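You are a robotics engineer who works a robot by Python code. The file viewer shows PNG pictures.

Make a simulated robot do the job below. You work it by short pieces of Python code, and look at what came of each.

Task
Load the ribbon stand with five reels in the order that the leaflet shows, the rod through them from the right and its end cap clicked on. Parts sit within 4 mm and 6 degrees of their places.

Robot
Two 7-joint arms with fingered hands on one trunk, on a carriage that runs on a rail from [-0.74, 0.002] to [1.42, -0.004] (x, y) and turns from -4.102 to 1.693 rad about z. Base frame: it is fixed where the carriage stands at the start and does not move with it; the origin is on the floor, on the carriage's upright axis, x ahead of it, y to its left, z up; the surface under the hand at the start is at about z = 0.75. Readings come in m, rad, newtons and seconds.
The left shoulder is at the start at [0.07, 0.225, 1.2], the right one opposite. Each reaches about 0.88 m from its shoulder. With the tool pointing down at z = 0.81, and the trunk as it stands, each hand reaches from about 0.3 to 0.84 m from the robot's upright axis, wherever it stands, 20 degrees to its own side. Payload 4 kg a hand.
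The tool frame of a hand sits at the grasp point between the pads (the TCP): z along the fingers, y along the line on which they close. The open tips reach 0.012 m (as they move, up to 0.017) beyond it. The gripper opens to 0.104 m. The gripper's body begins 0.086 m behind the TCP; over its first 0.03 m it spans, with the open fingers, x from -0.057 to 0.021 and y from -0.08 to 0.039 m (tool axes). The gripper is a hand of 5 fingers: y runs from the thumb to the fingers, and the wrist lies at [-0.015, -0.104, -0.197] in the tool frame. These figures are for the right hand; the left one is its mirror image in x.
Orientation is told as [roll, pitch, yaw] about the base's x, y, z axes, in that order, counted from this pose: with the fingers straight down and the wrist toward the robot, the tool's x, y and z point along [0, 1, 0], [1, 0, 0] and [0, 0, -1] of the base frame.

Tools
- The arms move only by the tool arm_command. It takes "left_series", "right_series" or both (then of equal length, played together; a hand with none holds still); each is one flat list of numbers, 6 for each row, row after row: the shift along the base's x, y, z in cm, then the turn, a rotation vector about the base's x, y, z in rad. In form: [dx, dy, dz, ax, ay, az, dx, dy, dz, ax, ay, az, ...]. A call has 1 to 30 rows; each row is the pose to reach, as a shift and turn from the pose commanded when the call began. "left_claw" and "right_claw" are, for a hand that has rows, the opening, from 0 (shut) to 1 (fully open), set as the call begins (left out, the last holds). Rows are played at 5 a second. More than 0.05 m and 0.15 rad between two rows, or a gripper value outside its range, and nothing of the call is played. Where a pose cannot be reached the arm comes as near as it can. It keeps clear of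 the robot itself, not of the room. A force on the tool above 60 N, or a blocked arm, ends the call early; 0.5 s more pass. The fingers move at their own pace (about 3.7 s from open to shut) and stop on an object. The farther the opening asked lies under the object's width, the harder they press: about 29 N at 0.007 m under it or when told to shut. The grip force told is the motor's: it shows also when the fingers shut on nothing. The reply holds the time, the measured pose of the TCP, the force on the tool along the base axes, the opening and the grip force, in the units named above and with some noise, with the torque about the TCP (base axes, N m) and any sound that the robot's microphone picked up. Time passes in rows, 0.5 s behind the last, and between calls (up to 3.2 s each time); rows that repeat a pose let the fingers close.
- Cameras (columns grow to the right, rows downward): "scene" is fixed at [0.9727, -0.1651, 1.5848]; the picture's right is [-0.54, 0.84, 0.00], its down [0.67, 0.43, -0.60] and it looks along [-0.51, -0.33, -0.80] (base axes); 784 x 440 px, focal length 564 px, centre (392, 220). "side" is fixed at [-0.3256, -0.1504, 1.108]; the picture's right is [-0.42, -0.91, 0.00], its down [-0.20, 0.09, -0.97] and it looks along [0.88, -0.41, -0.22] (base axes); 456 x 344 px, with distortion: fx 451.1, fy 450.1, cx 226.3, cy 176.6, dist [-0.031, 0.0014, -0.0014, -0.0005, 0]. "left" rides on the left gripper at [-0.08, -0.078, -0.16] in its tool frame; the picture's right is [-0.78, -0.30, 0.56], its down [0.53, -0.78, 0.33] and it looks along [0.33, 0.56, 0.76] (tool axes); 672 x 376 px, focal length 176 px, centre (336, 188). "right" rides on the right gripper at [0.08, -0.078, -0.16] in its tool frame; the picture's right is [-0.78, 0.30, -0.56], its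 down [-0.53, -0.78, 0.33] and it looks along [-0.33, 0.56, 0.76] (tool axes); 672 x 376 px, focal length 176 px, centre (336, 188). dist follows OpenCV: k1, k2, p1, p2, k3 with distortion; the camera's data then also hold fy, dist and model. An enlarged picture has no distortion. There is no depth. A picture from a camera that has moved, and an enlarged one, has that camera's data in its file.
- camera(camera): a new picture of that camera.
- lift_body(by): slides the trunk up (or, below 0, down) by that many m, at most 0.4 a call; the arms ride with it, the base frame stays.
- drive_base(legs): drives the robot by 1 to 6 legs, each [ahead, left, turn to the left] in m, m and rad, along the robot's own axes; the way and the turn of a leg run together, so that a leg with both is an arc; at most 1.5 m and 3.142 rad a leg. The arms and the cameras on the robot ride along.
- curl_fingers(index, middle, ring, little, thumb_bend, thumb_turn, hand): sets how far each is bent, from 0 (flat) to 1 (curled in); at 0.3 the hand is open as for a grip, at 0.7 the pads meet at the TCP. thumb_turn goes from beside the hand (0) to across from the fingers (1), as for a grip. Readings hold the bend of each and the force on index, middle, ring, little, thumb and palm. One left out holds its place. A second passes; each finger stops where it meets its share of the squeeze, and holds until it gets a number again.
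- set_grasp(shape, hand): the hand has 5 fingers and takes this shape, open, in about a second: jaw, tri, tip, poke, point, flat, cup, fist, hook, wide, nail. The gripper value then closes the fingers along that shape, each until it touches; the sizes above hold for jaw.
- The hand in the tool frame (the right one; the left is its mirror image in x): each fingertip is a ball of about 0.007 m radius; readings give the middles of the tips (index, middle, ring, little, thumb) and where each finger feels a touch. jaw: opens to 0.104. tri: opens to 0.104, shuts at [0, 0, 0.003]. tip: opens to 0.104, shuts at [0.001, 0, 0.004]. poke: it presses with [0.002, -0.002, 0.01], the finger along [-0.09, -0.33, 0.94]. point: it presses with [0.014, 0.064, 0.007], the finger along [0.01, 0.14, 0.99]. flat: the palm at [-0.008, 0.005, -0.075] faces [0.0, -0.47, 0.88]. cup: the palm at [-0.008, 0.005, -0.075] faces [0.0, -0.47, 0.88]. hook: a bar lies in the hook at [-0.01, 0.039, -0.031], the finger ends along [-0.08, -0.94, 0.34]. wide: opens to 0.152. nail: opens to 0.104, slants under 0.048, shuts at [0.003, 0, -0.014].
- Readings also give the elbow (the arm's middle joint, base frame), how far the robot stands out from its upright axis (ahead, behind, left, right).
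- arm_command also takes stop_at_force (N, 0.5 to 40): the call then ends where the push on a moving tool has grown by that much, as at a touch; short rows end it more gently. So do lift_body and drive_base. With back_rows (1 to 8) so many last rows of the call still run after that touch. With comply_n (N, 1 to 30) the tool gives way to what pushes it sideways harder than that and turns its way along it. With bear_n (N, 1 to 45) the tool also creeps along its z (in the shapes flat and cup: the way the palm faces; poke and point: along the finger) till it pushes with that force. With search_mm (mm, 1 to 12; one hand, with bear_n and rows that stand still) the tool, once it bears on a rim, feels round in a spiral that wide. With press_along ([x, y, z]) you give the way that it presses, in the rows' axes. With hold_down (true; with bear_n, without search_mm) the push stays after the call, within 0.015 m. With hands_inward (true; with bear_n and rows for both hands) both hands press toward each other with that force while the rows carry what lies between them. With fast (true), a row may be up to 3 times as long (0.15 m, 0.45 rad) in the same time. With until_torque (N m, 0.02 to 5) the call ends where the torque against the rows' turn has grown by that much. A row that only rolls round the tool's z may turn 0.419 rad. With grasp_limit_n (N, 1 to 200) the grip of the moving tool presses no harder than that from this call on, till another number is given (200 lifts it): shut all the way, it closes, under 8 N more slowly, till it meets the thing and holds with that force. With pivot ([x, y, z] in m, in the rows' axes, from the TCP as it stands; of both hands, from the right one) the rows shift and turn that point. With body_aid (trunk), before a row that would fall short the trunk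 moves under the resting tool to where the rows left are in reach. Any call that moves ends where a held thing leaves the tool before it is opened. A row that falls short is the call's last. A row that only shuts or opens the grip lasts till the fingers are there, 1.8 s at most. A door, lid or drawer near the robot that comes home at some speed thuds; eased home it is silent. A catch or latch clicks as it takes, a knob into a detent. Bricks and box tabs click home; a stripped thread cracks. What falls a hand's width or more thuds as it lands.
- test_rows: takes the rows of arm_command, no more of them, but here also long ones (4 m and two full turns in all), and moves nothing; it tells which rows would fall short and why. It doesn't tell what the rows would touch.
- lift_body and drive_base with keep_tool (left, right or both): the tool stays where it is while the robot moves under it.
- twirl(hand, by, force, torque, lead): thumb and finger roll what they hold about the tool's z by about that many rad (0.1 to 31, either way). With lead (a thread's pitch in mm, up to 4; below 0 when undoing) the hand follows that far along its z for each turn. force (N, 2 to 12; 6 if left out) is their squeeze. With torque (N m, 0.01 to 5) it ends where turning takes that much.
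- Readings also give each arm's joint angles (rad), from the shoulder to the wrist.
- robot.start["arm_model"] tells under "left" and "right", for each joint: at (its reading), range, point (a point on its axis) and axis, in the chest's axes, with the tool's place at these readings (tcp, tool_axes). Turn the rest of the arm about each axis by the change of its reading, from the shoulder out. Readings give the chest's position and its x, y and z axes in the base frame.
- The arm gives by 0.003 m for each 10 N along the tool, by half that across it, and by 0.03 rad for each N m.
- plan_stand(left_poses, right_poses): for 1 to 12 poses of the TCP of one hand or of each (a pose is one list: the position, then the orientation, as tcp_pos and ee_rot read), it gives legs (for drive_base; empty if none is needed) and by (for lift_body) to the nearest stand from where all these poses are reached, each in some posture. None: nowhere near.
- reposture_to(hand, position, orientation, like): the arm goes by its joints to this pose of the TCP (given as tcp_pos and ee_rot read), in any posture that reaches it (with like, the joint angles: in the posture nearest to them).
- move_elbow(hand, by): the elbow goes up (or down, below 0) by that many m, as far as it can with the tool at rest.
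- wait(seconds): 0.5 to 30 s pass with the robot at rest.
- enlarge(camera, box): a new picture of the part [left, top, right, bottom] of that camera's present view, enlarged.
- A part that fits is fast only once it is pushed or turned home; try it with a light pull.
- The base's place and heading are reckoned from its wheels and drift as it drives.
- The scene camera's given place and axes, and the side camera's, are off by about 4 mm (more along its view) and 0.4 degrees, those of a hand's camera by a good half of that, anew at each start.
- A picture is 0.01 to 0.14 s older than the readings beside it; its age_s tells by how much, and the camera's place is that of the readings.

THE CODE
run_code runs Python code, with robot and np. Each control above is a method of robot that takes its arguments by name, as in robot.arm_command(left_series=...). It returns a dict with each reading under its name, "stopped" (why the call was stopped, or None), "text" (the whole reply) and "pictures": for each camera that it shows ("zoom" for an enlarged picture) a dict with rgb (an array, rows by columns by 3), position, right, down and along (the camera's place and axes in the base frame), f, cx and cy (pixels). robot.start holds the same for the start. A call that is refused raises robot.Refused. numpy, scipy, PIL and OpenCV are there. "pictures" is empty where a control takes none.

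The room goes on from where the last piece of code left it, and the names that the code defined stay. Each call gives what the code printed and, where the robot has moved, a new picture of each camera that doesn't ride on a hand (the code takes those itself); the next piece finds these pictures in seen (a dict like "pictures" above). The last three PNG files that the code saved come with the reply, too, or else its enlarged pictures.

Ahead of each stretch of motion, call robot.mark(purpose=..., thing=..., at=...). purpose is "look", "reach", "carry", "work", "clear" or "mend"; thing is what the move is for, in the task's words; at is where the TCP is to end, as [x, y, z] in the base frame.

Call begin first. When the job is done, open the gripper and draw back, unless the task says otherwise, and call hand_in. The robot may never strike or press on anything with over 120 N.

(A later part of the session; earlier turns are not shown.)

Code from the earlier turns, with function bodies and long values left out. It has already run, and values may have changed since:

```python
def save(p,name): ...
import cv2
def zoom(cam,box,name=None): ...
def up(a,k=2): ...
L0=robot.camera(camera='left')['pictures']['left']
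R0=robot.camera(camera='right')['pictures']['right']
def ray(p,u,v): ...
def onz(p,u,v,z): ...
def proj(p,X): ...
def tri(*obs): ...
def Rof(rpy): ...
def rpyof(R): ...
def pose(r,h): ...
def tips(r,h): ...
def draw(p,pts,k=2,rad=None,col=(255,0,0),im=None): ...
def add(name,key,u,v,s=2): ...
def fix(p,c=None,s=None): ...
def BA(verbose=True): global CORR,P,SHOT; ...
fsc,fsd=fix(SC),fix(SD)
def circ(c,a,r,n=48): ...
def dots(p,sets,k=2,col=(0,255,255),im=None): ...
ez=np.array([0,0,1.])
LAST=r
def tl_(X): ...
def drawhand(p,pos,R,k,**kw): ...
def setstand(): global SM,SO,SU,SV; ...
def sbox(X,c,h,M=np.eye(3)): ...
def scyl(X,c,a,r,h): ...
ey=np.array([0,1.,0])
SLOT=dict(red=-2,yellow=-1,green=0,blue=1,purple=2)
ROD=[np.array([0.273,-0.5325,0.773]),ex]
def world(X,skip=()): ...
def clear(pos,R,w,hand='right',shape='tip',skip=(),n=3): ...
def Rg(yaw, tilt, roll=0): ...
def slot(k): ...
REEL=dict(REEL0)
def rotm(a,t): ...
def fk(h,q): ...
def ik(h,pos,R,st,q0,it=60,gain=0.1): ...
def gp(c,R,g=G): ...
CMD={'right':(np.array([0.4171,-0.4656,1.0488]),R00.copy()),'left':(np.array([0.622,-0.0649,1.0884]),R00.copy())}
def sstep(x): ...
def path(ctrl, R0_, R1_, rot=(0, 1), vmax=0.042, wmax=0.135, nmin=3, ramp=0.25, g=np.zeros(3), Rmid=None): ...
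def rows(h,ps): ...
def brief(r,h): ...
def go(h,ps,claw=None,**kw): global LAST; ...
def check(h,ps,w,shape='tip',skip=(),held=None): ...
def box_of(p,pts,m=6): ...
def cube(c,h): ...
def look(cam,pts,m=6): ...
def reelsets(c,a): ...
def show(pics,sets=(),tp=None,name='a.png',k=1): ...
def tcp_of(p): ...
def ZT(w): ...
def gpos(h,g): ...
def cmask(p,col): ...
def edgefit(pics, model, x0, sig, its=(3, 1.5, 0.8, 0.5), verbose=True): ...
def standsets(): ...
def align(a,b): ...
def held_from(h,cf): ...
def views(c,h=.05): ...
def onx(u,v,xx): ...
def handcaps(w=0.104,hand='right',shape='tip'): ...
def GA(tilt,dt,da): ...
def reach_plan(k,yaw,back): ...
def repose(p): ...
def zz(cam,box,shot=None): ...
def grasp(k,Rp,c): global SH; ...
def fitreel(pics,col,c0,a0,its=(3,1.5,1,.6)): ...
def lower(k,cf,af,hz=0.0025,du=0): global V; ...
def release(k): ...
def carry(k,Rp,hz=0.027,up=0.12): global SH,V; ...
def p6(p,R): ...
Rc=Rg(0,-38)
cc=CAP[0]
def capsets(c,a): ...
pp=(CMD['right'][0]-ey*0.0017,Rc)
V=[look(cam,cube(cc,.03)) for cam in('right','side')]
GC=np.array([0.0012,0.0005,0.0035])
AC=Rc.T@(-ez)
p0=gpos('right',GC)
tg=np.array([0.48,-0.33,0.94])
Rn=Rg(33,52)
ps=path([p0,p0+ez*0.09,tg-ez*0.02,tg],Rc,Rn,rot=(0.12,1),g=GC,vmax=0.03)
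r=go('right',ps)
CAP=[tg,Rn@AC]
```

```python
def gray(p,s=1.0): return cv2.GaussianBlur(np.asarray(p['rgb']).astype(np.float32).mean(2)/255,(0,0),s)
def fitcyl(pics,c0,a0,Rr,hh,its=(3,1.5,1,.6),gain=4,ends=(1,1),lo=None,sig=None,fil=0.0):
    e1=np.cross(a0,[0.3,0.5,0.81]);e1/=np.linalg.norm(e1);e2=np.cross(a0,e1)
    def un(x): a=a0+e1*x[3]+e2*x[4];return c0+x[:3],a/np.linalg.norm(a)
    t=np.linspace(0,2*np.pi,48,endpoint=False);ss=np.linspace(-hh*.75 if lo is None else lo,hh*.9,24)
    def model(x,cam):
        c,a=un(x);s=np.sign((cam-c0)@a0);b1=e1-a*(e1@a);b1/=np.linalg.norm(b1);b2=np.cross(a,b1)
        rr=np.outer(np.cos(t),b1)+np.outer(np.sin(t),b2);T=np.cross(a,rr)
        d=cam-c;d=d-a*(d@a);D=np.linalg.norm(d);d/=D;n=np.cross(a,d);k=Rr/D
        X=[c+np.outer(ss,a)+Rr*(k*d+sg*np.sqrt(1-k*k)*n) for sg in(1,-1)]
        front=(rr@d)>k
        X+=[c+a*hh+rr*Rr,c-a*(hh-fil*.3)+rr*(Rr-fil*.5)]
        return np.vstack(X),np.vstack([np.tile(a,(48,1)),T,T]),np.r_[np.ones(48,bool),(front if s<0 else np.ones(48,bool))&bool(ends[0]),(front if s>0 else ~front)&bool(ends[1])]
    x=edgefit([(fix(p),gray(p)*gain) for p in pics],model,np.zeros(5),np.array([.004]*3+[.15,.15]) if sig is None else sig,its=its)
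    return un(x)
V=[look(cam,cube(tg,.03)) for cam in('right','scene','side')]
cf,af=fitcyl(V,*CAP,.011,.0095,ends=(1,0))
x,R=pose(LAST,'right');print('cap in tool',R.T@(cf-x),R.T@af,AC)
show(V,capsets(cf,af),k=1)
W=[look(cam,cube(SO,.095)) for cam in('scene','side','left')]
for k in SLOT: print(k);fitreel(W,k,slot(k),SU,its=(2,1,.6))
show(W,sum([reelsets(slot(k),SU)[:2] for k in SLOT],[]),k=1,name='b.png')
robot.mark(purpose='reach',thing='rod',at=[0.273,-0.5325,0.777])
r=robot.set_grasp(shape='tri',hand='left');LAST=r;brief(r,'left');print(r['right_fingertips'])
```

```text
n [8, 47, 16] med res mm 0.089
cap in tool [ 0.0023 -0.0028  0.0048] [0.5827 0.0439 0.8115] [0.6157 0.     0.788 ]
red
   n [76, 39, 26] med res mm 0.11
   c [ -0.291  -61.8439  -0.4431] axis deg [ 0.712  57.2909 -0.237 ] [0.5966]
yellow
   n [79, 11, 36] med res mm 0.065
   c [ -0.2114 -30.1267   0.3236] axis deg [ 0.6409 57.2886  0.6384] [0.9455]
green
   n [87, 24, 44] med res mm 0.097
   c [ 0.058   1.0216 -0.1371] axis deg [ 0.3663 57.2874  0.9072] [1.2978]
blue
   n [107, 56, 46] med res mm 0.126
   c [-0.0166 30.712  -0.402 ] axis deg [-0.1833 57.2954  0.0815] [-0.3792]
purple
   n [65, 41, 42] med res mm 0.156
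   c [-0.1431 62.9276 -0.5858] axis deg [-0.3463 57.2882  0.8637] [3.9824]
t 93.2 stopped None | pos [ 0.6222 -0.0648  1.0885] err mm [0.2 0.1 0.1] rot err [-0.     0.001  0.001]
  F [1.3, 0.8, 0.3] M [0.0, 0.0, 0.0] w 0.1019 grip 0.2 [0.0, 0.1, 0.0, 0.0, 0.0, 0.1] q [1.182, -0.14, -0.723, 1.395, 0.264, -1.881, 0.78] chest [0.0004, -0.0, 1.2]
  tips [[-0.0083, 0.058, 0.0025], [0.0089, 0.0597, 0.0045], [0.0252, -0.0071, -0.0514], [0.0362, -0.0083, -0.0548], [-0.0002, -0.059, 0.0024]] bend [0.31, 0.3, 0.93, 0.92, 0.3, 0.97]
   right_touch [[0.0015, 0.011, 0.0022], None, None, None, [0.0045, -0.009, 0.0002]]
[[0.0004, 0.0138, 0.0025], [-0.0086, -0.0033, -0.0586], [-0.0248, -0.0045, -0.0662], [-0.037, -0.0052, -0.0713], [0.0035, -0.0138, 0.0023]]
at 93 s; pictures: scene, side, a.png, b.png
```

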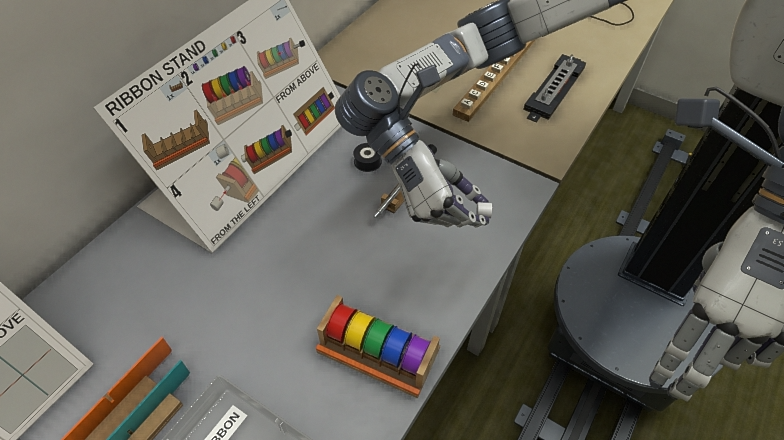

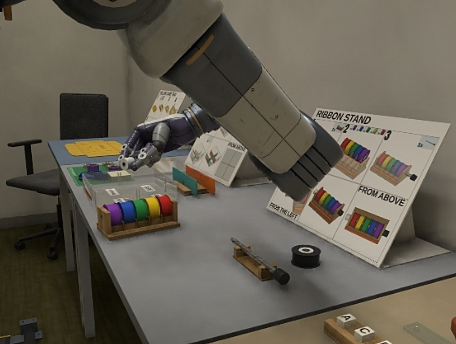

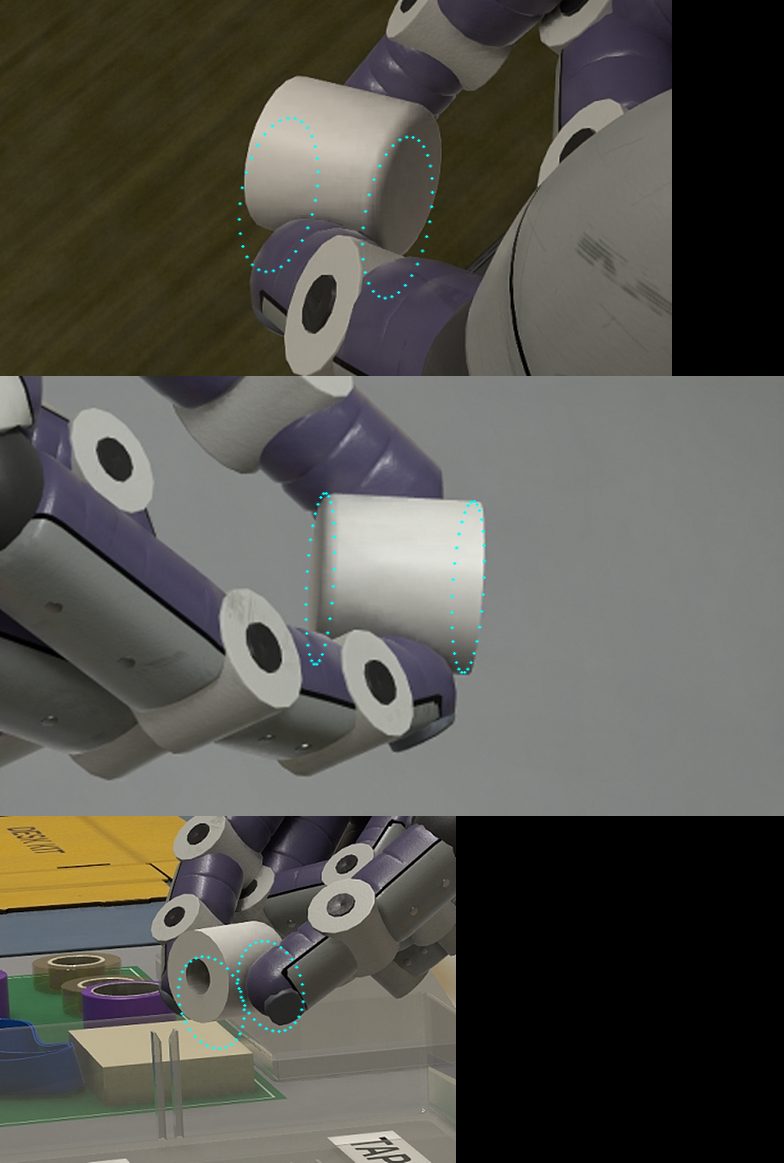

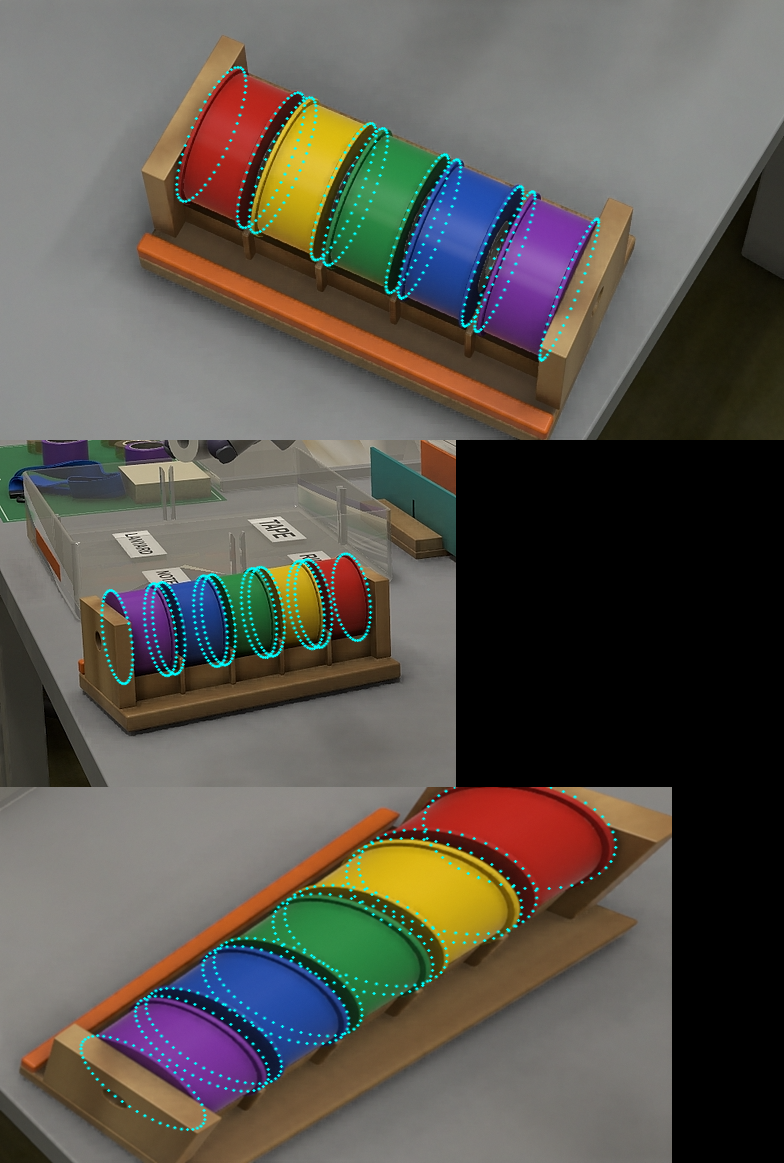

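```python
VCAP0=V;POSE_CAP0=pose(LAST,'right')
robot.mark(purpose='reach',thing='rod',at=[0.273,-0.5325,0.777])
r=robot.drive_base(legs=[[0,0,-1.05]]);LAST=r
print(r['text'])
for h in CMD: CMD[h]=pose(r,h)
pl=repose(dict(robot.camera(camera='left')['pictures']['left'],cam='left',shot=0))
def rodsets(c,a): return [circ(c+a*.011,a,.011,32),circ(c-a*.011,a,.011,32),circ(c+a*.011,a,.005,16),circ(c+a*.183,a,.005,16),circ(c+a*.193,a,.004,12),circ(c+a*.196,a,.002,8)]
show([pl],rodsets(*ROD)+reelsets(*REEL['black'])+standsets(),k=2)
```

```text
time: 96.3
left_tcp_pos: [0.2561, -0.5709, 1.0875]
left_ee_rot: [0.002, 0.001, -1.044]
left_force: [0.4, 0.4, 0.2]
left_moment: [-0.03, -0.01, 0.01]
left_width: 0.1019
left_grip_force: 0.0
left_shape: tri
left_bend: [0.31, 0.3, 0.95, 0.96, 0.3, 0.97]
left_finger forces: [0.0, 0.1, 0.0, 0.1, 0.0, 0.0]
left_fingertips: [[-0.0083, 0.058, 0.0025], [0.0089, 0.0597, 0.0045], [0.0249, -0.0068, -0.0553], [0.0365, -0.0076, -0.0606], [-0.0002, -0.0596, 0.0021]]
left_joint angles: [1.182, -0.14, -0.723, 1.395, 0.264, -1.881, 0.78]
left_elbow: [0.3366, -0.2505, 1.0887]
right_tcp_pos: [-0.0448, -0.5838, 0.9417]
right_ee_rot: [0.908, 0.001, -0.471]
right_force: [0.7, -0.4, 0.4]
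right_moment: [0.0, 0.02, 0.04]
right_width: 0.0174
right_grip_force: 15.3
right_shape: tip
right_bend: [0.66, 1.0, 1.0, 1.0, 0.64, 1.0]
right_finger forces: [12.3, 0.1, 0.0, 0.0, 11.7, 0.1]
right_fingertips: [[0.0006, 0.0134, 0.0036], [-0.0086, -0.0033, -0.0586], [-0.0248, -0.0045, -0.0662], [-0.037, -0.0052, -0.0713], [-0.0003, -0.0143, 0.0029]]
right_touch: [[0.001, 0.0095, 0.0006], -, -, -, [0.0012, -0.0084, -0.001]]
right_joint angles: [0.379, 0.862, -0.075, 1.381, 1.892, -1.592, -0.222]
right_elbow: [-0.3319, -0.3901, 1.0016]
trunk travel left (down, up): [-0.695, 0.245]
robot x, y, heading: [0.0003, 0.0013, -1.042]
stands out: [0.937, 0.594, 1.479, 0.893]
chest position: [0.0009, -0.0, 1.2]
chest axes: [[0.5023, -0.8647, -0.0002], [0.8647, 0.5023, -0.0004], [0.0005, 0.0001, 1.0]]
at 96 s; pictures: scene, side, a.png
```

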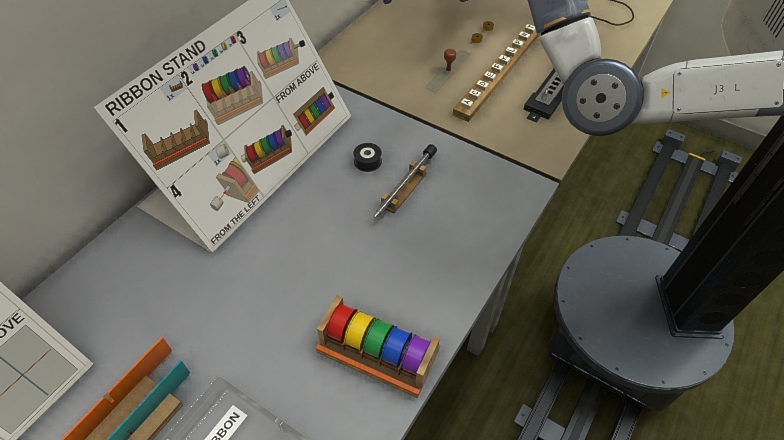

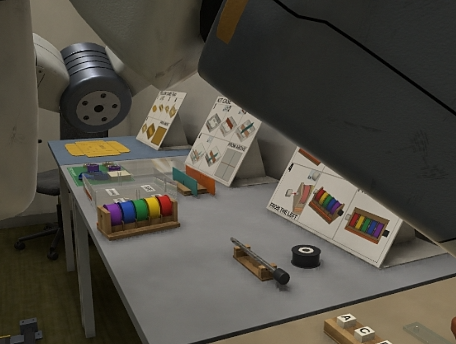

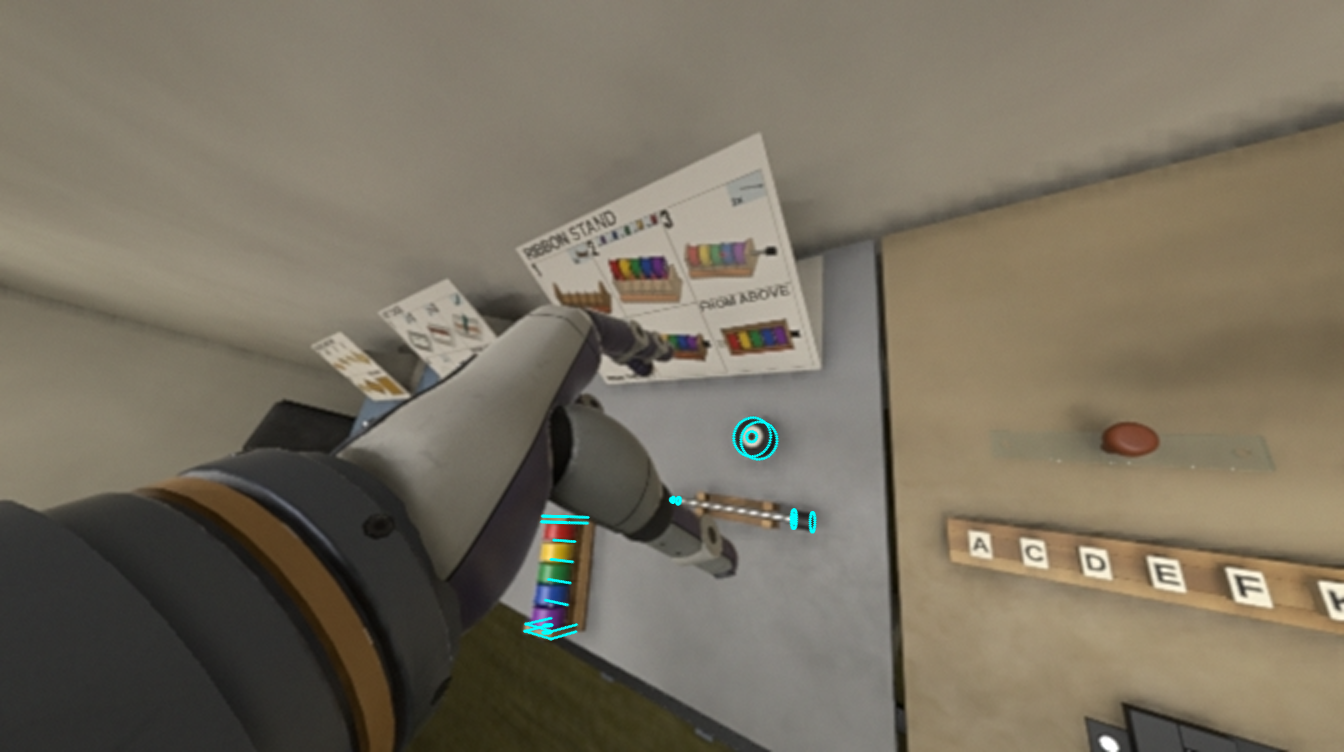

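```python
def looktool(h,g,hh=.03):
    x,R=pose(LAST,h);p=fix(repose(dict(R0 if h=='right' else L0)))
    return zz(h,box_of(p,cube(x+R@g,hh)))
# cap at the earlier pose, started from hand-picked points
fc=tri((fix(VCAP0[1]),470,588-376),(fix(VCAP0[2]),198,974-816));print(fc)
x0,Rr0=POSE_CAP0
c1,a1=fitcyl(VCAP0,fc[0]-af*.0095,af,.011,.0095,ends=(1,0),its=(1.5,1,.6))
print('cap in tool then',Rr0.T@(c1-x0),Rr0.T@a1)
c2,a2=fitcyl(VCAP0[:1],c1,a1,.011,.0095,ends=(1,1),fil=.002,its=(1.5,1,.6));print('hand cam only',Rr0.T@(c2-x0),Rr0.T@a2)
CT=(Rr0.T@(c2-x0),Rr0.T@a2)
pn=looktool('right',GC);x,R=pose(LAST,'right')
c3,a3=fitcyl([pn],x+R@CT[0],R@CT[1],.011,.0095,ends=(1,1),fil=.002,its=(2,1.5,1,.6));print('now',R.T@(c3-x),R.T@a3)
show(VCAP0,capsets(c1,a1),k=1);show([pn],capsets(x+R@CT[0],R@CT[1]),tips(LAST,'right')[[0,4]],k=2,name='b.png')
```

```text
(array([ 0.4774, -0.3212,  0.9459]), [np.float64(2.7302252085357563e-05), np.float64(2.7302252085398136e-05)])
   n [42, 52, 89] med res mm 0.091
cap in tool then [0.0062 0.0015 0.0012] [0.6303 0.0936 0.7707]
   n [51] med res mm 0.03
hand cam only [0.0057 0.0007 0.0003] [0.6168 0.1155 0.7786]
   n [72] med res mm 0.078
now [ 0.005   0.0011 -0.0004] [ 0.8045 -0.1107  0.5835]
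at 96 s; pictures: a.png, b.png
```

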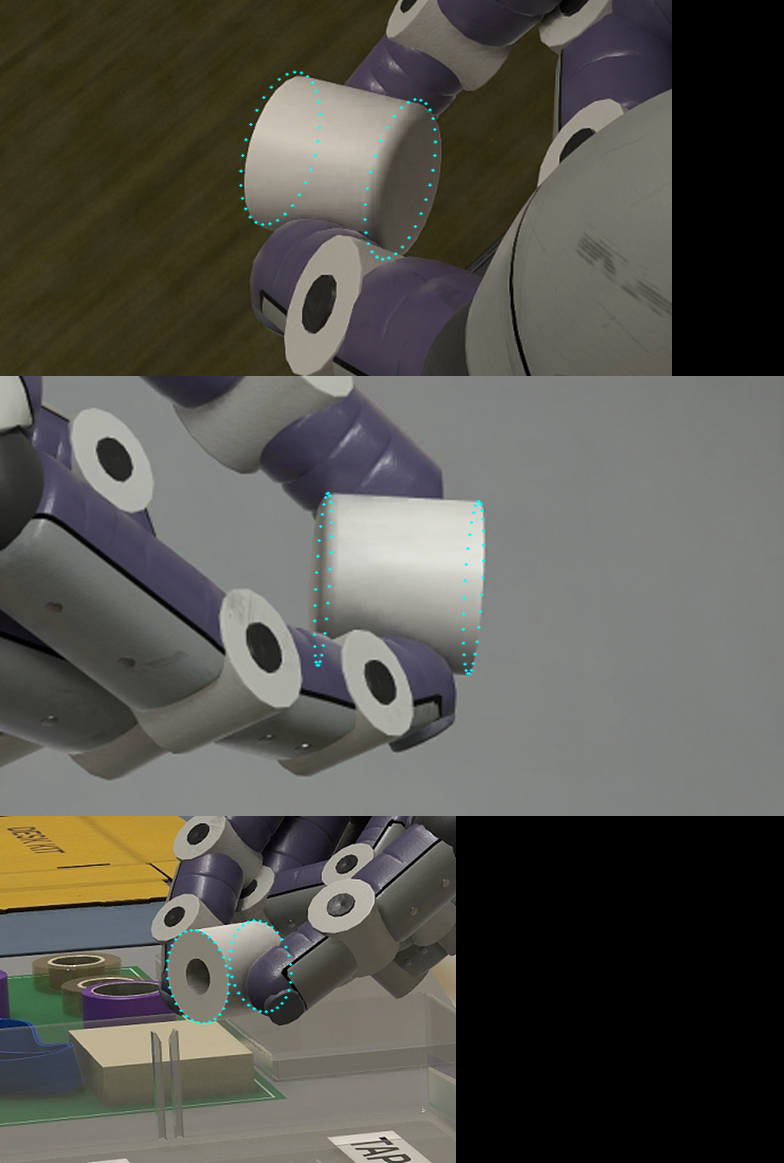

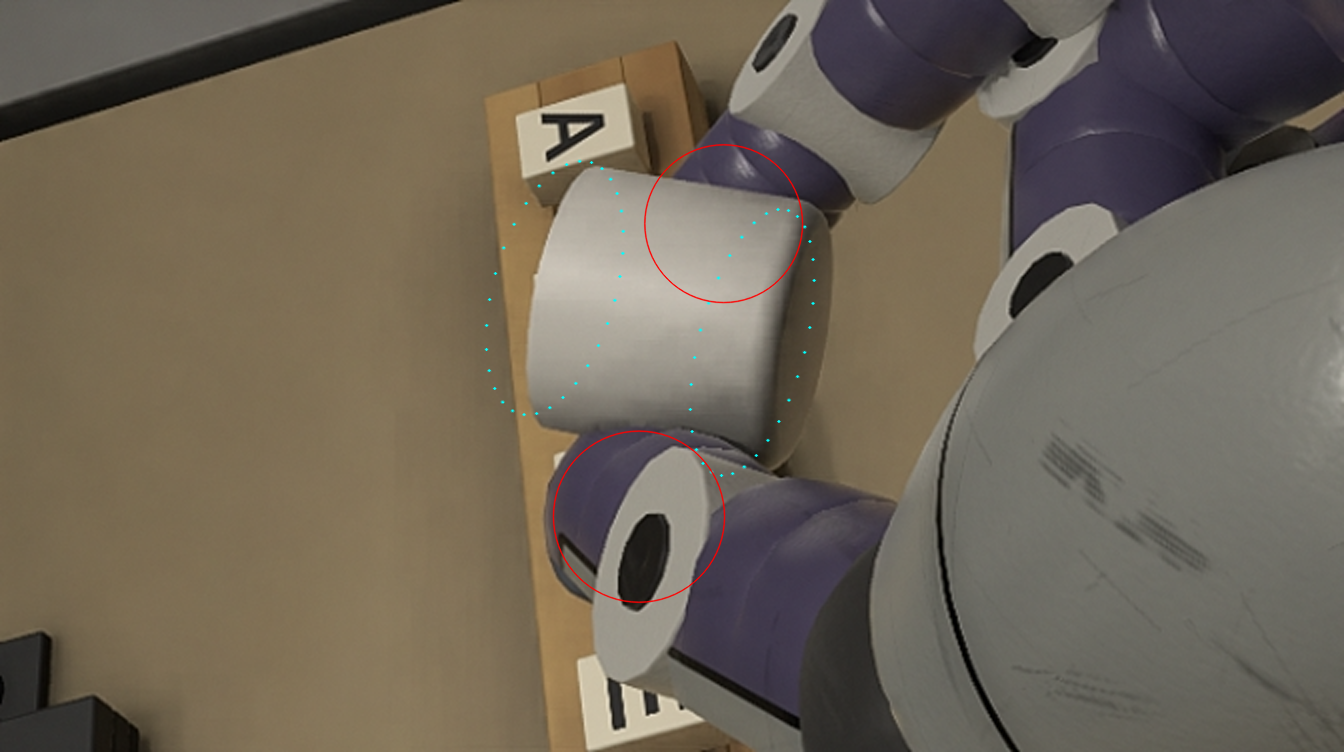

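```python
gc,ac=R.T@(c3-x),R.T@a3
stn=(0.0,-1.044,1.2);stf=(0.38,-0.45,1.2)
print('stamp',onz(fsc,447,70,.755),'black tool',onz(fsc,533,118,.76),onz(fsc,575,60,.76))
for pos in [(0.23,-0.64),(0.25,-0.63),(0.225,-0.60),(0.23,-0.44)]:
  for yaw in(-45,-30,-15,0):
    Rs=Rg(yaw,-54);Rs=align(Rs@ac,-ez)@Rs;t=np.array([*pos,0.7596])-Rs@gc
    q,e,m,el,wr=ik('right',t,Rs,stn,[0.6,.4,-.8,1.4,-.1,-1.2,.2])
    q2,e2,m2,el2,wr2=ik('right',t,Rg(yaw,-38),stf,[0,1.4,-1,2,-.5,-1,1.2])
    print(pos,yaw,clear(t,Rs,.022,skip=('cap',)),np.round(q,2),round(e,3),round(m,2),np.round(el,2),'| later',round(e2,3),round(m2,2))
```

```text
stamp [ 0.0104 -0.6383  0.755 ] black tool [ 0.058  -0.4033  0.76  ] [-0.1776 -0.402   0.76  ]
(0.23, -0.64) -45 [(9.3, 'table', 't2'), (17.8, 'rod', 't1'), (30.2, 'black', 'i1')] [ 0.63  0.04 -0.93  1.06 -0.66 -1.26  0.49] 0.0 0.44 [-0.05 -0.35  0.93] | later 0.0 0.52
(0.23, -0.64) -30 [(9.3, 'table', 't2'), (23.6, 'rod', 't1'), (37.2, 'black', 'i1')] [ 0.56  0.18 -0.94  1.26 -0.59 -1.06  0.35] 0.0 0.58 [-0.1  -0.36  0.92] | later 0.0 0.58
(0.23, -0.64) -15 [(9.3, 'table', 't2'), (29.7, 'rod', 'palm'), (42.3, 'black', 'i1')] [ 0.53  0.32 -0.95  1.38 -0.48 -0.81  0.21] 0.0 0.72 [-0.15 -0.37  0.92] | later 0.0 0.67
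(0.23, -0.64) 0 [(9.3, 'table', 't2'), (29.7, 'rod', 'palm'), (39.3, 'letters', 'cam')] [ 0.53  0.44 -0.96  1.42 -0.28 -0.54  0.02] 0.0 0.84 [-0.19 -0.39  0.93] | later 0.0 0.68
(0.25, -0.63) -45 [(9.3, 'table', 't2'), (11.8, 'rod', 't1'), (15.5, 'black', 'i1')] [ 0.65 -0.02 -0.96  1.   -0.66 -1.27  0.51] 0.0 0.38 [-0.03 -0.35  0.94] | later 0.0 0.47
(0.25, -0.63) -30 [(9.3, 'table', 't2'), (10.7, 'rod', 't1'), (19.7, 'black', 'i1')] [ 0.58  0.13 -0.97  1.21 -0.6  -1.08  0.37] 0.0 0.53 [-0.09 -0.36  0.92] | later 0.0 0.53
(0.25, -0.63) -15 [(9.3, 'table', 't2'), (21.1, 'rod', 'palm'), (25.0, 'black', 'i1')] [ 0.55  0.27 -0.97  1.34 -0.49 -0.84  0.23] 0.0 0.67 [-0.13 -0.37  0.92] | later 0.0 0.61
(0.25, -0.63) 0 [(9.3, 'table', 't2'), (20.2, 'rod', 'palm'), (33.3, 'black', 'i1')] [ 0.55  0.39 -0.98  1.4  -0.3  -0.57  0.03] 0.0 0.79 [-0.17 -0.38  0.93] | later 0.0 0.73
(0.225, -0.6) -45 [(8.9, 'rod', 't1'), (9.3, 'table', 't2'), (33.3, 'holder', 'palm')] [ 0.53  0.03 -0.92  1.2  -0.73 -1.34  0.45] 0.0 0.44 [-0.06 -0.33  0.91] | later 0.0 0.43
(0.225, -0.6) -30 [(9.3, 'table', 't2'), (13.4, 'rod', 'palm'), (39.5, 'holder', 'palm')] [ 0.48  0.18 -0.94  1.38 -0.65 -1.13  0.33] 0.0 0.58 [-0.12 -0.34  0.91] | later 0.0 0.49
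(0.225, -0.6) -15 [(9.3, 'table', 't2'), (10.5, 'rod', 'palm'), (47.9, 'letters', 't1')] [ 0.45  0.32 -0.95  1.5  -0.52 -0.89  0.21] 0.0 0.73 [-0.16 -0.35  0.91] | later 0.0 0.59
(0.225, -0.6) 0 [(9.3, 'table', 't2'), (11.7, 'rod', 'i1'), (36.9, 'letters', 't1')] [ 0.46  0.45 -0.96  1.54 -0.35 -0.62  0.05] 0.0 0.85 [-0.2  -0.37  0.92] | later 0.0 0.7
(0.23, -0.44) -45 [(9.3, 'table', 't2'), (62.3, 'rod', 'i2'), (75.5, 'holder', 'i1')] [ 0.22 -0.11 -0.95  1.42 -1.04 -1.52  0.4 ] 0.0 0.29 [-0.07 -0.22  0.87] | later 0.0 0.19
(0.23, -0.44) -30 [(9.3, 'table', 't2'), (64.5, 'rod', 'i3'), (82.6, 'holder', 'i2')] [ 0.19  0.04 -1.    1.6  -0.94 -1.33  0.28] 0.0 0.44 [-0.12 -0.24  0.87] | later 0.0 0.25
(0.23, -0.44) -15 [(9.3, 'table', 't2'), (66.9, 'rod', 'i3'), (85.8, 'holder', 'i3')] [ 0.19  0.2  -1.03  1.74 -0.8  -1.14  0.19] 0.0 0.61 [-0.17 -0.26  0.87] | later 0.0 0.33
(0.23, -0.44) 0 [(9.3, 'table', 't2'), (70.4, 'rod', 'i3'), (87.1, 'holder', 'i3')] [ 0.22  0.36 -1.06  1.82 -0.64 -0.91  0.1 ] 0.0 0.69 [-0.21 -0.29  0.89] | later 0.0 0.42
at 96 s; pictures: none, as the robot has not moved
```

```python
_world=world
def world(X,skip=()):
    D=_world(X,skip);D['stamp']=scyl(X,np.array([0.01,-0.638,0.795]),ez,.02,.045);return D
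Rs=Rg(-18,-54);Rs=align(Rs@ac,-ez)@Rs;tg=np.array([0.232,-0.645,0.7596]);hov=tg+ez*0.010
p0=gpos('right',gc)
ps=path([p0,p0+[0.12,-0.02,-0.01],hov+ez*0.11,hov],CMD['right'][1],Rs,rot=(0,.8),g=gc,vmax=0.035,wmax=0.145,ramp=0.2)
check('right',ps,0.02,skip=('cap',))
pts,rad,nm=handcaps(0.02);ptl,radl,_=handcaps(0.1,'left','tri');XL=CMD['left'][0]+ptl@CMD['left'][1].T
dm=min((np.linalg.norm((p+pts@R_.T)[:,None]-XL[None],axis=2)-rad[:,None]-radl[None]).min() for p,R_ in ps);print('between hands',dm)
cm=min(clear(p,R_,.02,skip=('cap','table'),n=1)[0][0] for p,R_ in ps)
if dm>0.03 and cm>20 and robot.test_rows(right_series=rows('right',ps))['text'].startswith('every'):
    robot.mark(purpose='mend',thing='end cap',at=[float(v) for v in tg-Rs@gc])
    r=go('right',ps)
    pn=looktool('right',GC,.04);x,R=pose(LAST,'right')
    V=[pn]+[look(cam,cube(hov,.03)) for cam in('scene','side')]
    show(V,capsets(x+R@gc,R@ac),k=1)
```

```text
20 rows; clearance [(19.3, 'table', 't2', 19), (21.1, 'table', 't2', 18), (31.9, 'table', 't2', 17)]
   every row is in reach
right fingertips at the last pose, as now bent (base frame): [[0.241, -0.654, 0.772], [0.235, -0.605, 0.814], [0.231, -0.608, 0.831], [0.228, -0.61, 0.844], [0.215, -0.645, 0.77]]
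between hands 0.090172627293955
t 100.7 stopped None | pos [ 0.2292 -0.6486  0.7723] err mm [-0.3345 -0.9124 -0.9672] rot err [ 0.0034 -0.0001  0.0025]
  F [-0.1, -0.1, 1.8] M [0.0, 0.02, 0.0] w 0.0161 grip 10.3 [8.0, 0.1, 0.1, 0.1, 7.7, 0.0] q [0.525, 0.281, -0.901, 1.368, -0.482, -0.857, 0.18] chest [0.0004, -0.0, 1.2]
  tips [[0.0006, 0.0134, 0.0036], [-0.0077, -0.002, -0.0596], [-0.0248, -0.0045, -0.0662], [-0.037, -0.0052, -0.0713], [0.001, -0.0141, 0.0019]] bend [0.66, 1.0, 1.0, 1.0, 0.64, 1.0]
   right_touch [[0.0019, 0.0095, 0.0014], None, None, None, [0.0022, -0.0088, 0.0002]]
   right joints allow a turn about the tool's z of [1.396, -2.269]
at 101 s; pictures: scene, side, a.png
```

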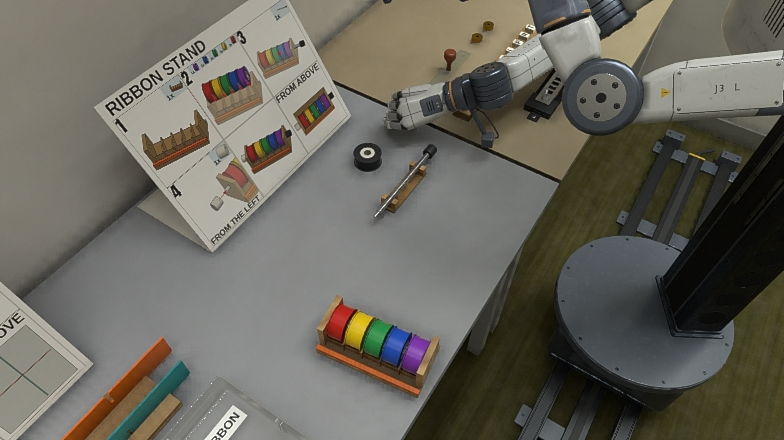

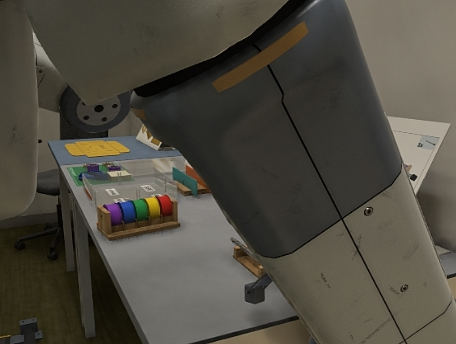

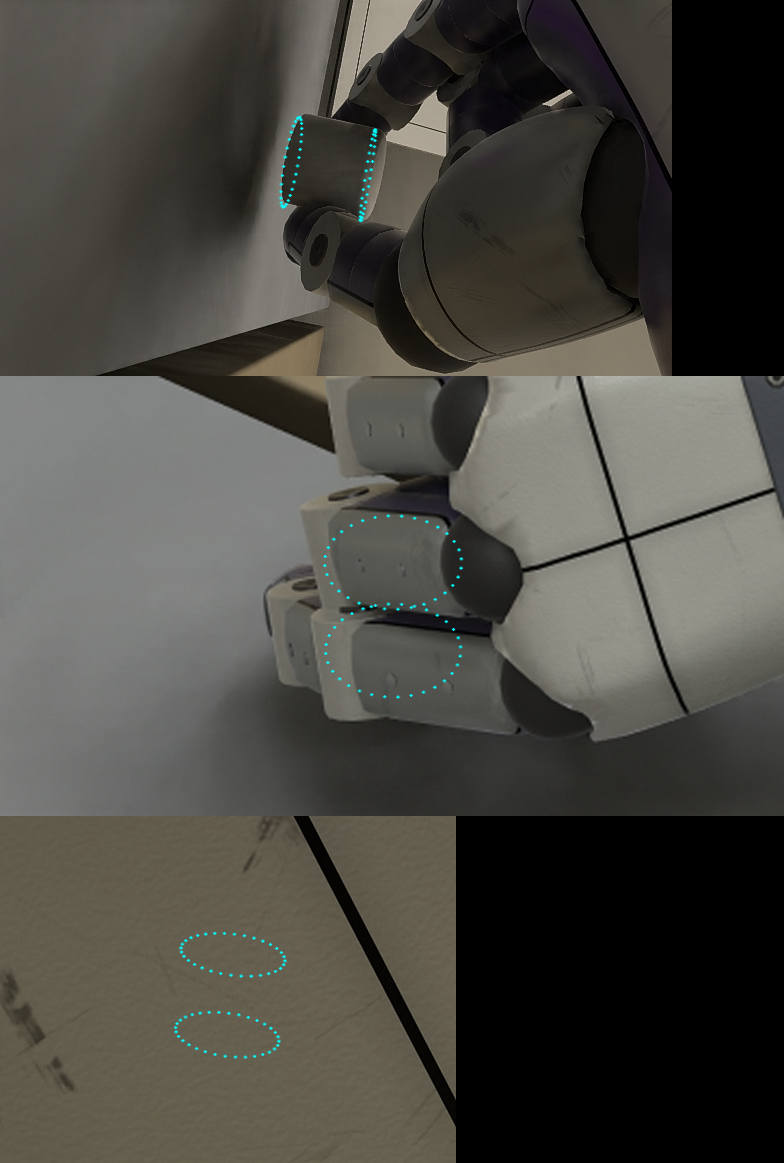

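```python
pn=looktool('right',GC,.025)
c4,a4=fitcyl([pn],x+R@gc,R@ac,.011,.0095,ends=(1,1),fil=.002,its=(3,2,1.5,1,.6),gain=8);print(c4,a4,R.T@(c4-x),R.T@a4)
p,Rr_=CMD['right']
r=go('right',[(p-ez*d,Rr_) for d in(.003,.006,.008,.009)],stop_at_force=3)
print(r['right_mean force'] if 'right_mean force' in r else '')
robot.mark(purpose='clear',thing='end cap',at=[float(v) for v in CMD['right'][0]])
r=go('right',[CMD['right']],claw=0.38)
pn=looktool('right',GC,.04)
show([pn],capsets(tg,ez),k=2)
```

```text
n [78] med res mm 0.118
[ 0.2326 -0.6462  0.7692] [ 0.0387 -0.0497 -0.998 ] [ 0.0047  0.0021 -0.0007] [ 0.7848 -0.0578  0.617 ]
t 101.9 stopped None | pos [ 0.2288 -0.6476  0.7647] err mm [-0.7345  0.0876  0.4328] rot err [ 0.0028 -0.002   0.0035]
  F [0.4, -0.4, -1.5] M [-0.02, -0.01, 0.0] w 0.0161 grip 10.6 [8.0, 0.0, 0.0, 0.0, 7.6, 0.0] q [0.52, 0.272, -0.899, 1.342, -0.503, -0.836, 0.199] chest [0.0004, -0.0, 1.2]
  tips [[0.0006, 0.0134, 0.0036], [-0.0077, -0.002, -0.0596], [-0.0248, -0.0045, -0.0662], [-0.037, -0.0052, -0.0713], [0.001, -0.0141, 0.0019]] bend [0.66, 1.0, 1.0, 1.0, 0.64, 1.0]
   right_touch [[0.0017, 0.0092, 0.0009], None, None, None, [0.0018, -0.0087, 0.0001]]
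   right joints allow a turn about the tool's z of [1.396, -2.094]

t 103.4 stopped None | pos [ 0.2286 -0.6477  0.7647] err mm [-0.9345 -0.0124  0.4328] rot err [ 0.0028 -0.002   0.0025]
  F [-0.6, -0.3, -0.8] M [0.04, 0.0, -0.01] w 0.0401 grip 0.0 [0.0, 0.0, 0.0, 0.1, 0.0, 0.0] q [0.52, 0.274, -0.899, 1.344, -0.503, -0.836, 0.199] chest [0.0004, -0.0, 1.2]
  tips [[0.0004, 0.0274, 0.0043], [-0.0094, -0.0037, -0.0478], [-0.0256, -0.007, -0.0558], [-0.0372, -0.0078, -0.0616], [-0.0002, -0.0284, 0.0034]] bend [0.55, 0.93, 0.96, 0.96, 0.56, 1.0]
   left_mean force [-0.06, 0.11, 0.02]
   right_mean force [-0.09, -0.11, 0.17]
   right joints allow a turn about the tool's z of [1.396, -2.094]
at 103 s; pictures: scene, side, a.png
```

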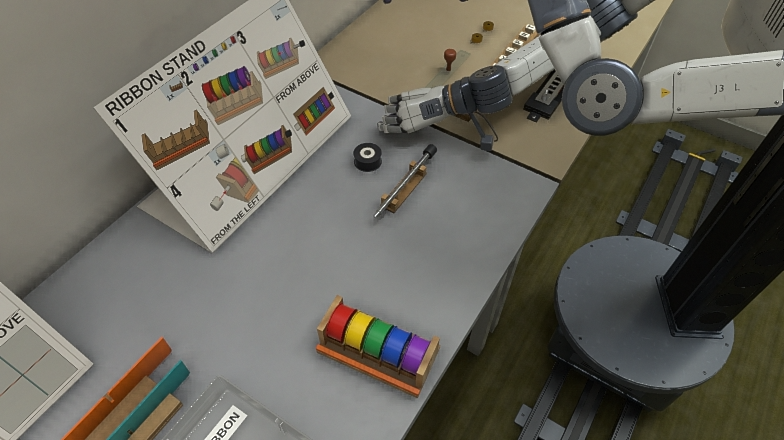

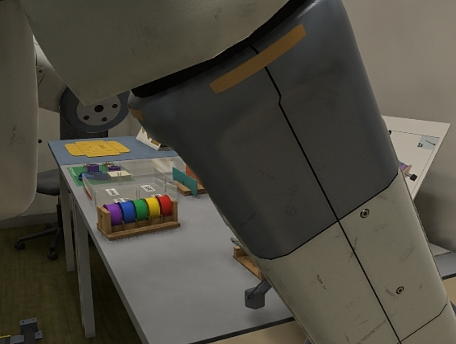

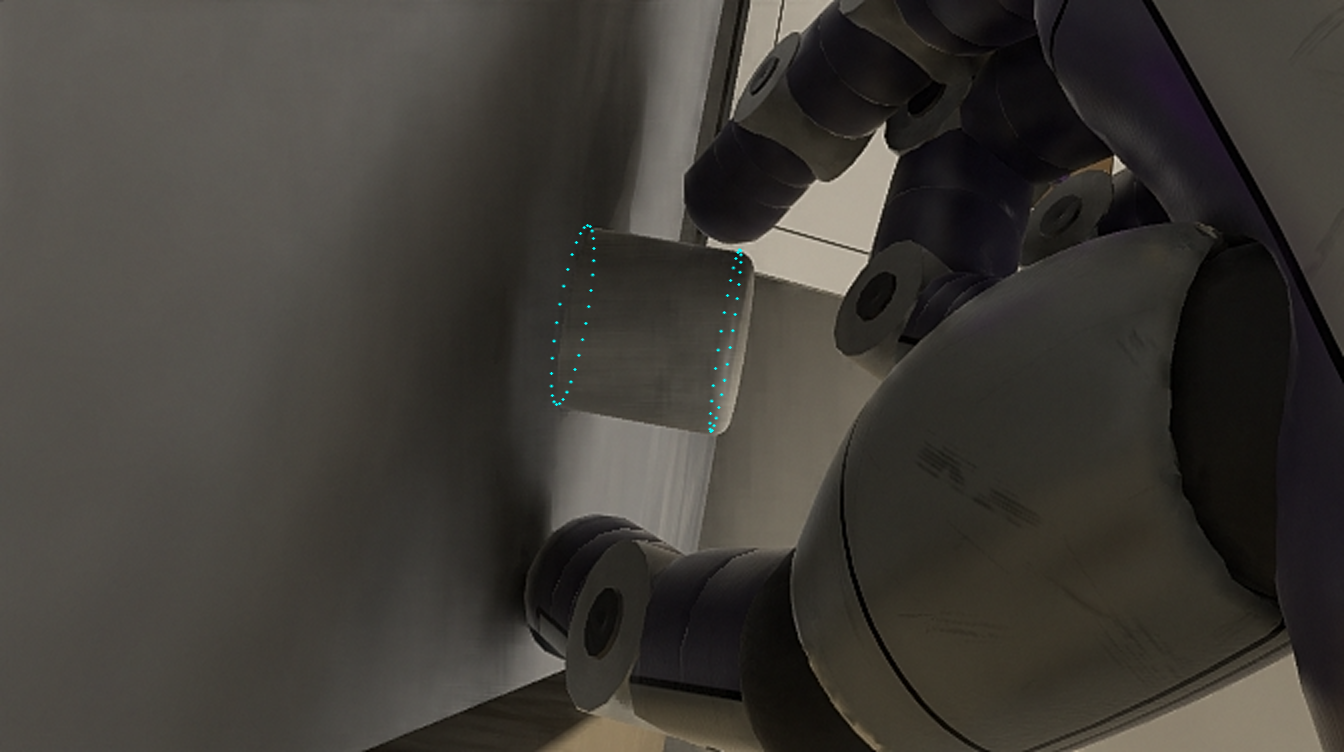

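```python
CAP=[np.array([0.232,-0.645,0.76]),ez]
p0=gpos('right',GC);tgR=np.array([-0.13,-0.575,0.97])
psR=path([p0,p0+ez*0.14,tgR+[0.16,-0.04,0.0],tgR],CMD['right'][1],Rg(-40,-20),rot=(0.15,1),g=GC,vmax=0.04,ramp=0.22)
check('right',psR,0.04)
RT=15;Rl_=Rg(-90,RT);GL=np.array([0.0003,0,0.004]);hov=ROD[0]+ez*0.032
p0=gpos('left',GL)
psL=path([p0,p0-ez*0.08,hov+ez*0.1,hov],CMD['left'][1],Rl_,rot=(0,.85),g=GL,vmax=0.03)
check('left',psL,0.05,shape='tri');print(clear(ROD[0]-Rl_@GL,Rl_,0.04,'left','tri',n=4))
def both(psL,psR,dl=0,dr=0):
    a=[CMD['left']]*dl+list(psL);b=[CMD['right']]*dr+list(psR);n=max(len(a),len(b))
    return a+[a[-1]]*(n-len(a)),b+[b[-1]]*(n-len(b))
def go2(a,b,**kw):
    global LAST
    r=robot.arm_command(left_series=rows('left',a),right_series=rows('right',b),**kw);LAST=r
    for h,ps in(('left',a),('right',b)):
        CMD[h]=ps[-1];brief(r,h)
        if r['stopped']: CMD[h]=pose(r,h)
    return r
a_,b_=both(psL,psR,dl=5)
dm=min((np.linalg.norm((p+pts@R_.T)[:,None]-(pl_+ptl@Rl2.T)[None],axis=2)-rad[:,None]-radl[None]).min() for (pl_,Rl2),(p,R_) in zip(a_,b_));print(len(a_),dm)
t=robot.test_rows(left_series=rows('left',a_),right_series=rows('right',b_))['text'];print(t)
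if dm>0.05 and t.startswith('every'):
    robot.mark(purpose='reach',thing='rod',at=[float(v) for v in ROD[0]-Rl_@GL])
    r=go2(a_,b_,left_claw=0.38)
    V=[looktool('left',GL+[0,0,.015],.045)]+[look(cam,cube(ROD[0]+ez*.02,.04)) for cam in('scene','side')]
    show(V[:2],rodsets(*ROD),tips(r,'left')[[0,1,4]],k=2);show(V[2:],rodsets(*ROD),tips(r,'left')[[0,1,4]],k=2,name='b.png')
```

```text
16 rows; clearance [(8.4, 'cap', 'i3', 0), (12.4, 'cap', 'i3', 1), (36.1, 'cap', 'i3', 2)]
   every row is in reach
right fingertips at the last pose, as now bent (base frame): [[-0.111, -0.593, 0.97], [-0.129, -0.566, 1.022], [-0.139, -0.574, 1.035], [-0.146, -0.58, 1.044], [-0.153, -0.558, 0.971]]
13 rows; clearance [(26.1, 'rod', 'i3', 12), (27.7, 'rod', 'i3', 11), (37.7, 'rod', 't3', 10)]
   every row is in reach
left fingertips at the last pose, as now bent (base frame): [[0.264, -0.59, 0.804], [0.281, -0.591, 0.808], [0.282, -0.525, 0.869], [0.292, -0.524, 0.878], [0.272, -0.472, 0.807]]
[(9.0, 'rod', 't3'), (18.8, 'table', 'm3'), (26.9, 'holder', 'm3'), (58.5, 'black', 'm2')]
18 0.08412799323334541
every row is in reach
left fingertips at the last pose, as now bent (base frame): [[0.264, -0.59, 0.804], [0.281, -0.591, 0.808], [0.282, -0.525, 0.869], [0.292, -0.524, 0.878], [0.272, -0.472, 0.807]]
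right fingertips at the last pose, as now bent (base frame): [[-0.111, -0.593, 0.97], [-0.129, -0.566, 1.022], [-0.139, -0.574, 1.035], [-0.146, -0.58, 1.044], [-0.153, -0.558, 0.971]]
t 107.5 stopped None | pos [ 0.2716 -0.531   0.8095] err mm [-0.0749  1.5     0.7139] rot err [0.002  0.0008 0.0018]
  F [1.1, -0.2, -0.3] M [0.02, 0.03, -0.01] w 0.0359 grip 0.1 [0.0, 0.0, 0.0, 0.1, 0.1, 0.0] q [0.911, 0.197, -1.269, 1.461, 0.333, -1.237, 0.618] chest [0.0, 0.0, 1.2002]
  tips [[-0.0082, 0.0256, 0.004], [0.0089, 0.0271, 0.0036], [0.0249, -0.0068, -0.0553], [0.0357, -0.0084, -0.062], [0.0003, -0.0257, 0.0027]] bend [0.55, 0.55, 0.95, 0.96, 0.56, 1.0]
   left joints allow a turn about the tool's z of [1.745, -1.396]
   right joints allow a turn about the tool's z of [2.443, -3.665]
t 107.5 stopped None | pos [-0.1304 -0.5746  0.9741] err mm [-0.0616  0.0254  0.4007] rot err [ 0.0036 -0.0004  0.0021]
  F [0.1, -1.3, 0.3] M [0.03, -0.02, 0.02] w 0.04 grip 0.1 [0.0, 0.0, 0.0, 0.0, 0.0, 0.1] q [-0.223, 1.065, 0.368, 2.334, 0.866, -1.379, 0.037] chest [0.0, 0.0, 1.2002]
  tips [[0.0004, 0.0274, 0.0043], [-0.0092, -0.0039, -0.0474], [-0.0256, -0.007, -0.0558], [-0.0372, -0.0078, -0.0616], [-0.0002, -0.0284, 0.0034]] bend [0.55, 0.93, 0.95, 0.96, 0.56, 1.0]
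   left joints allow a turn about the tool's z of [1.745, -1.396]
   right joints allow a turn about the tool's z of [2.443, -3.665]
at 108 s; pictures: scene, side, a.png, b.png
```

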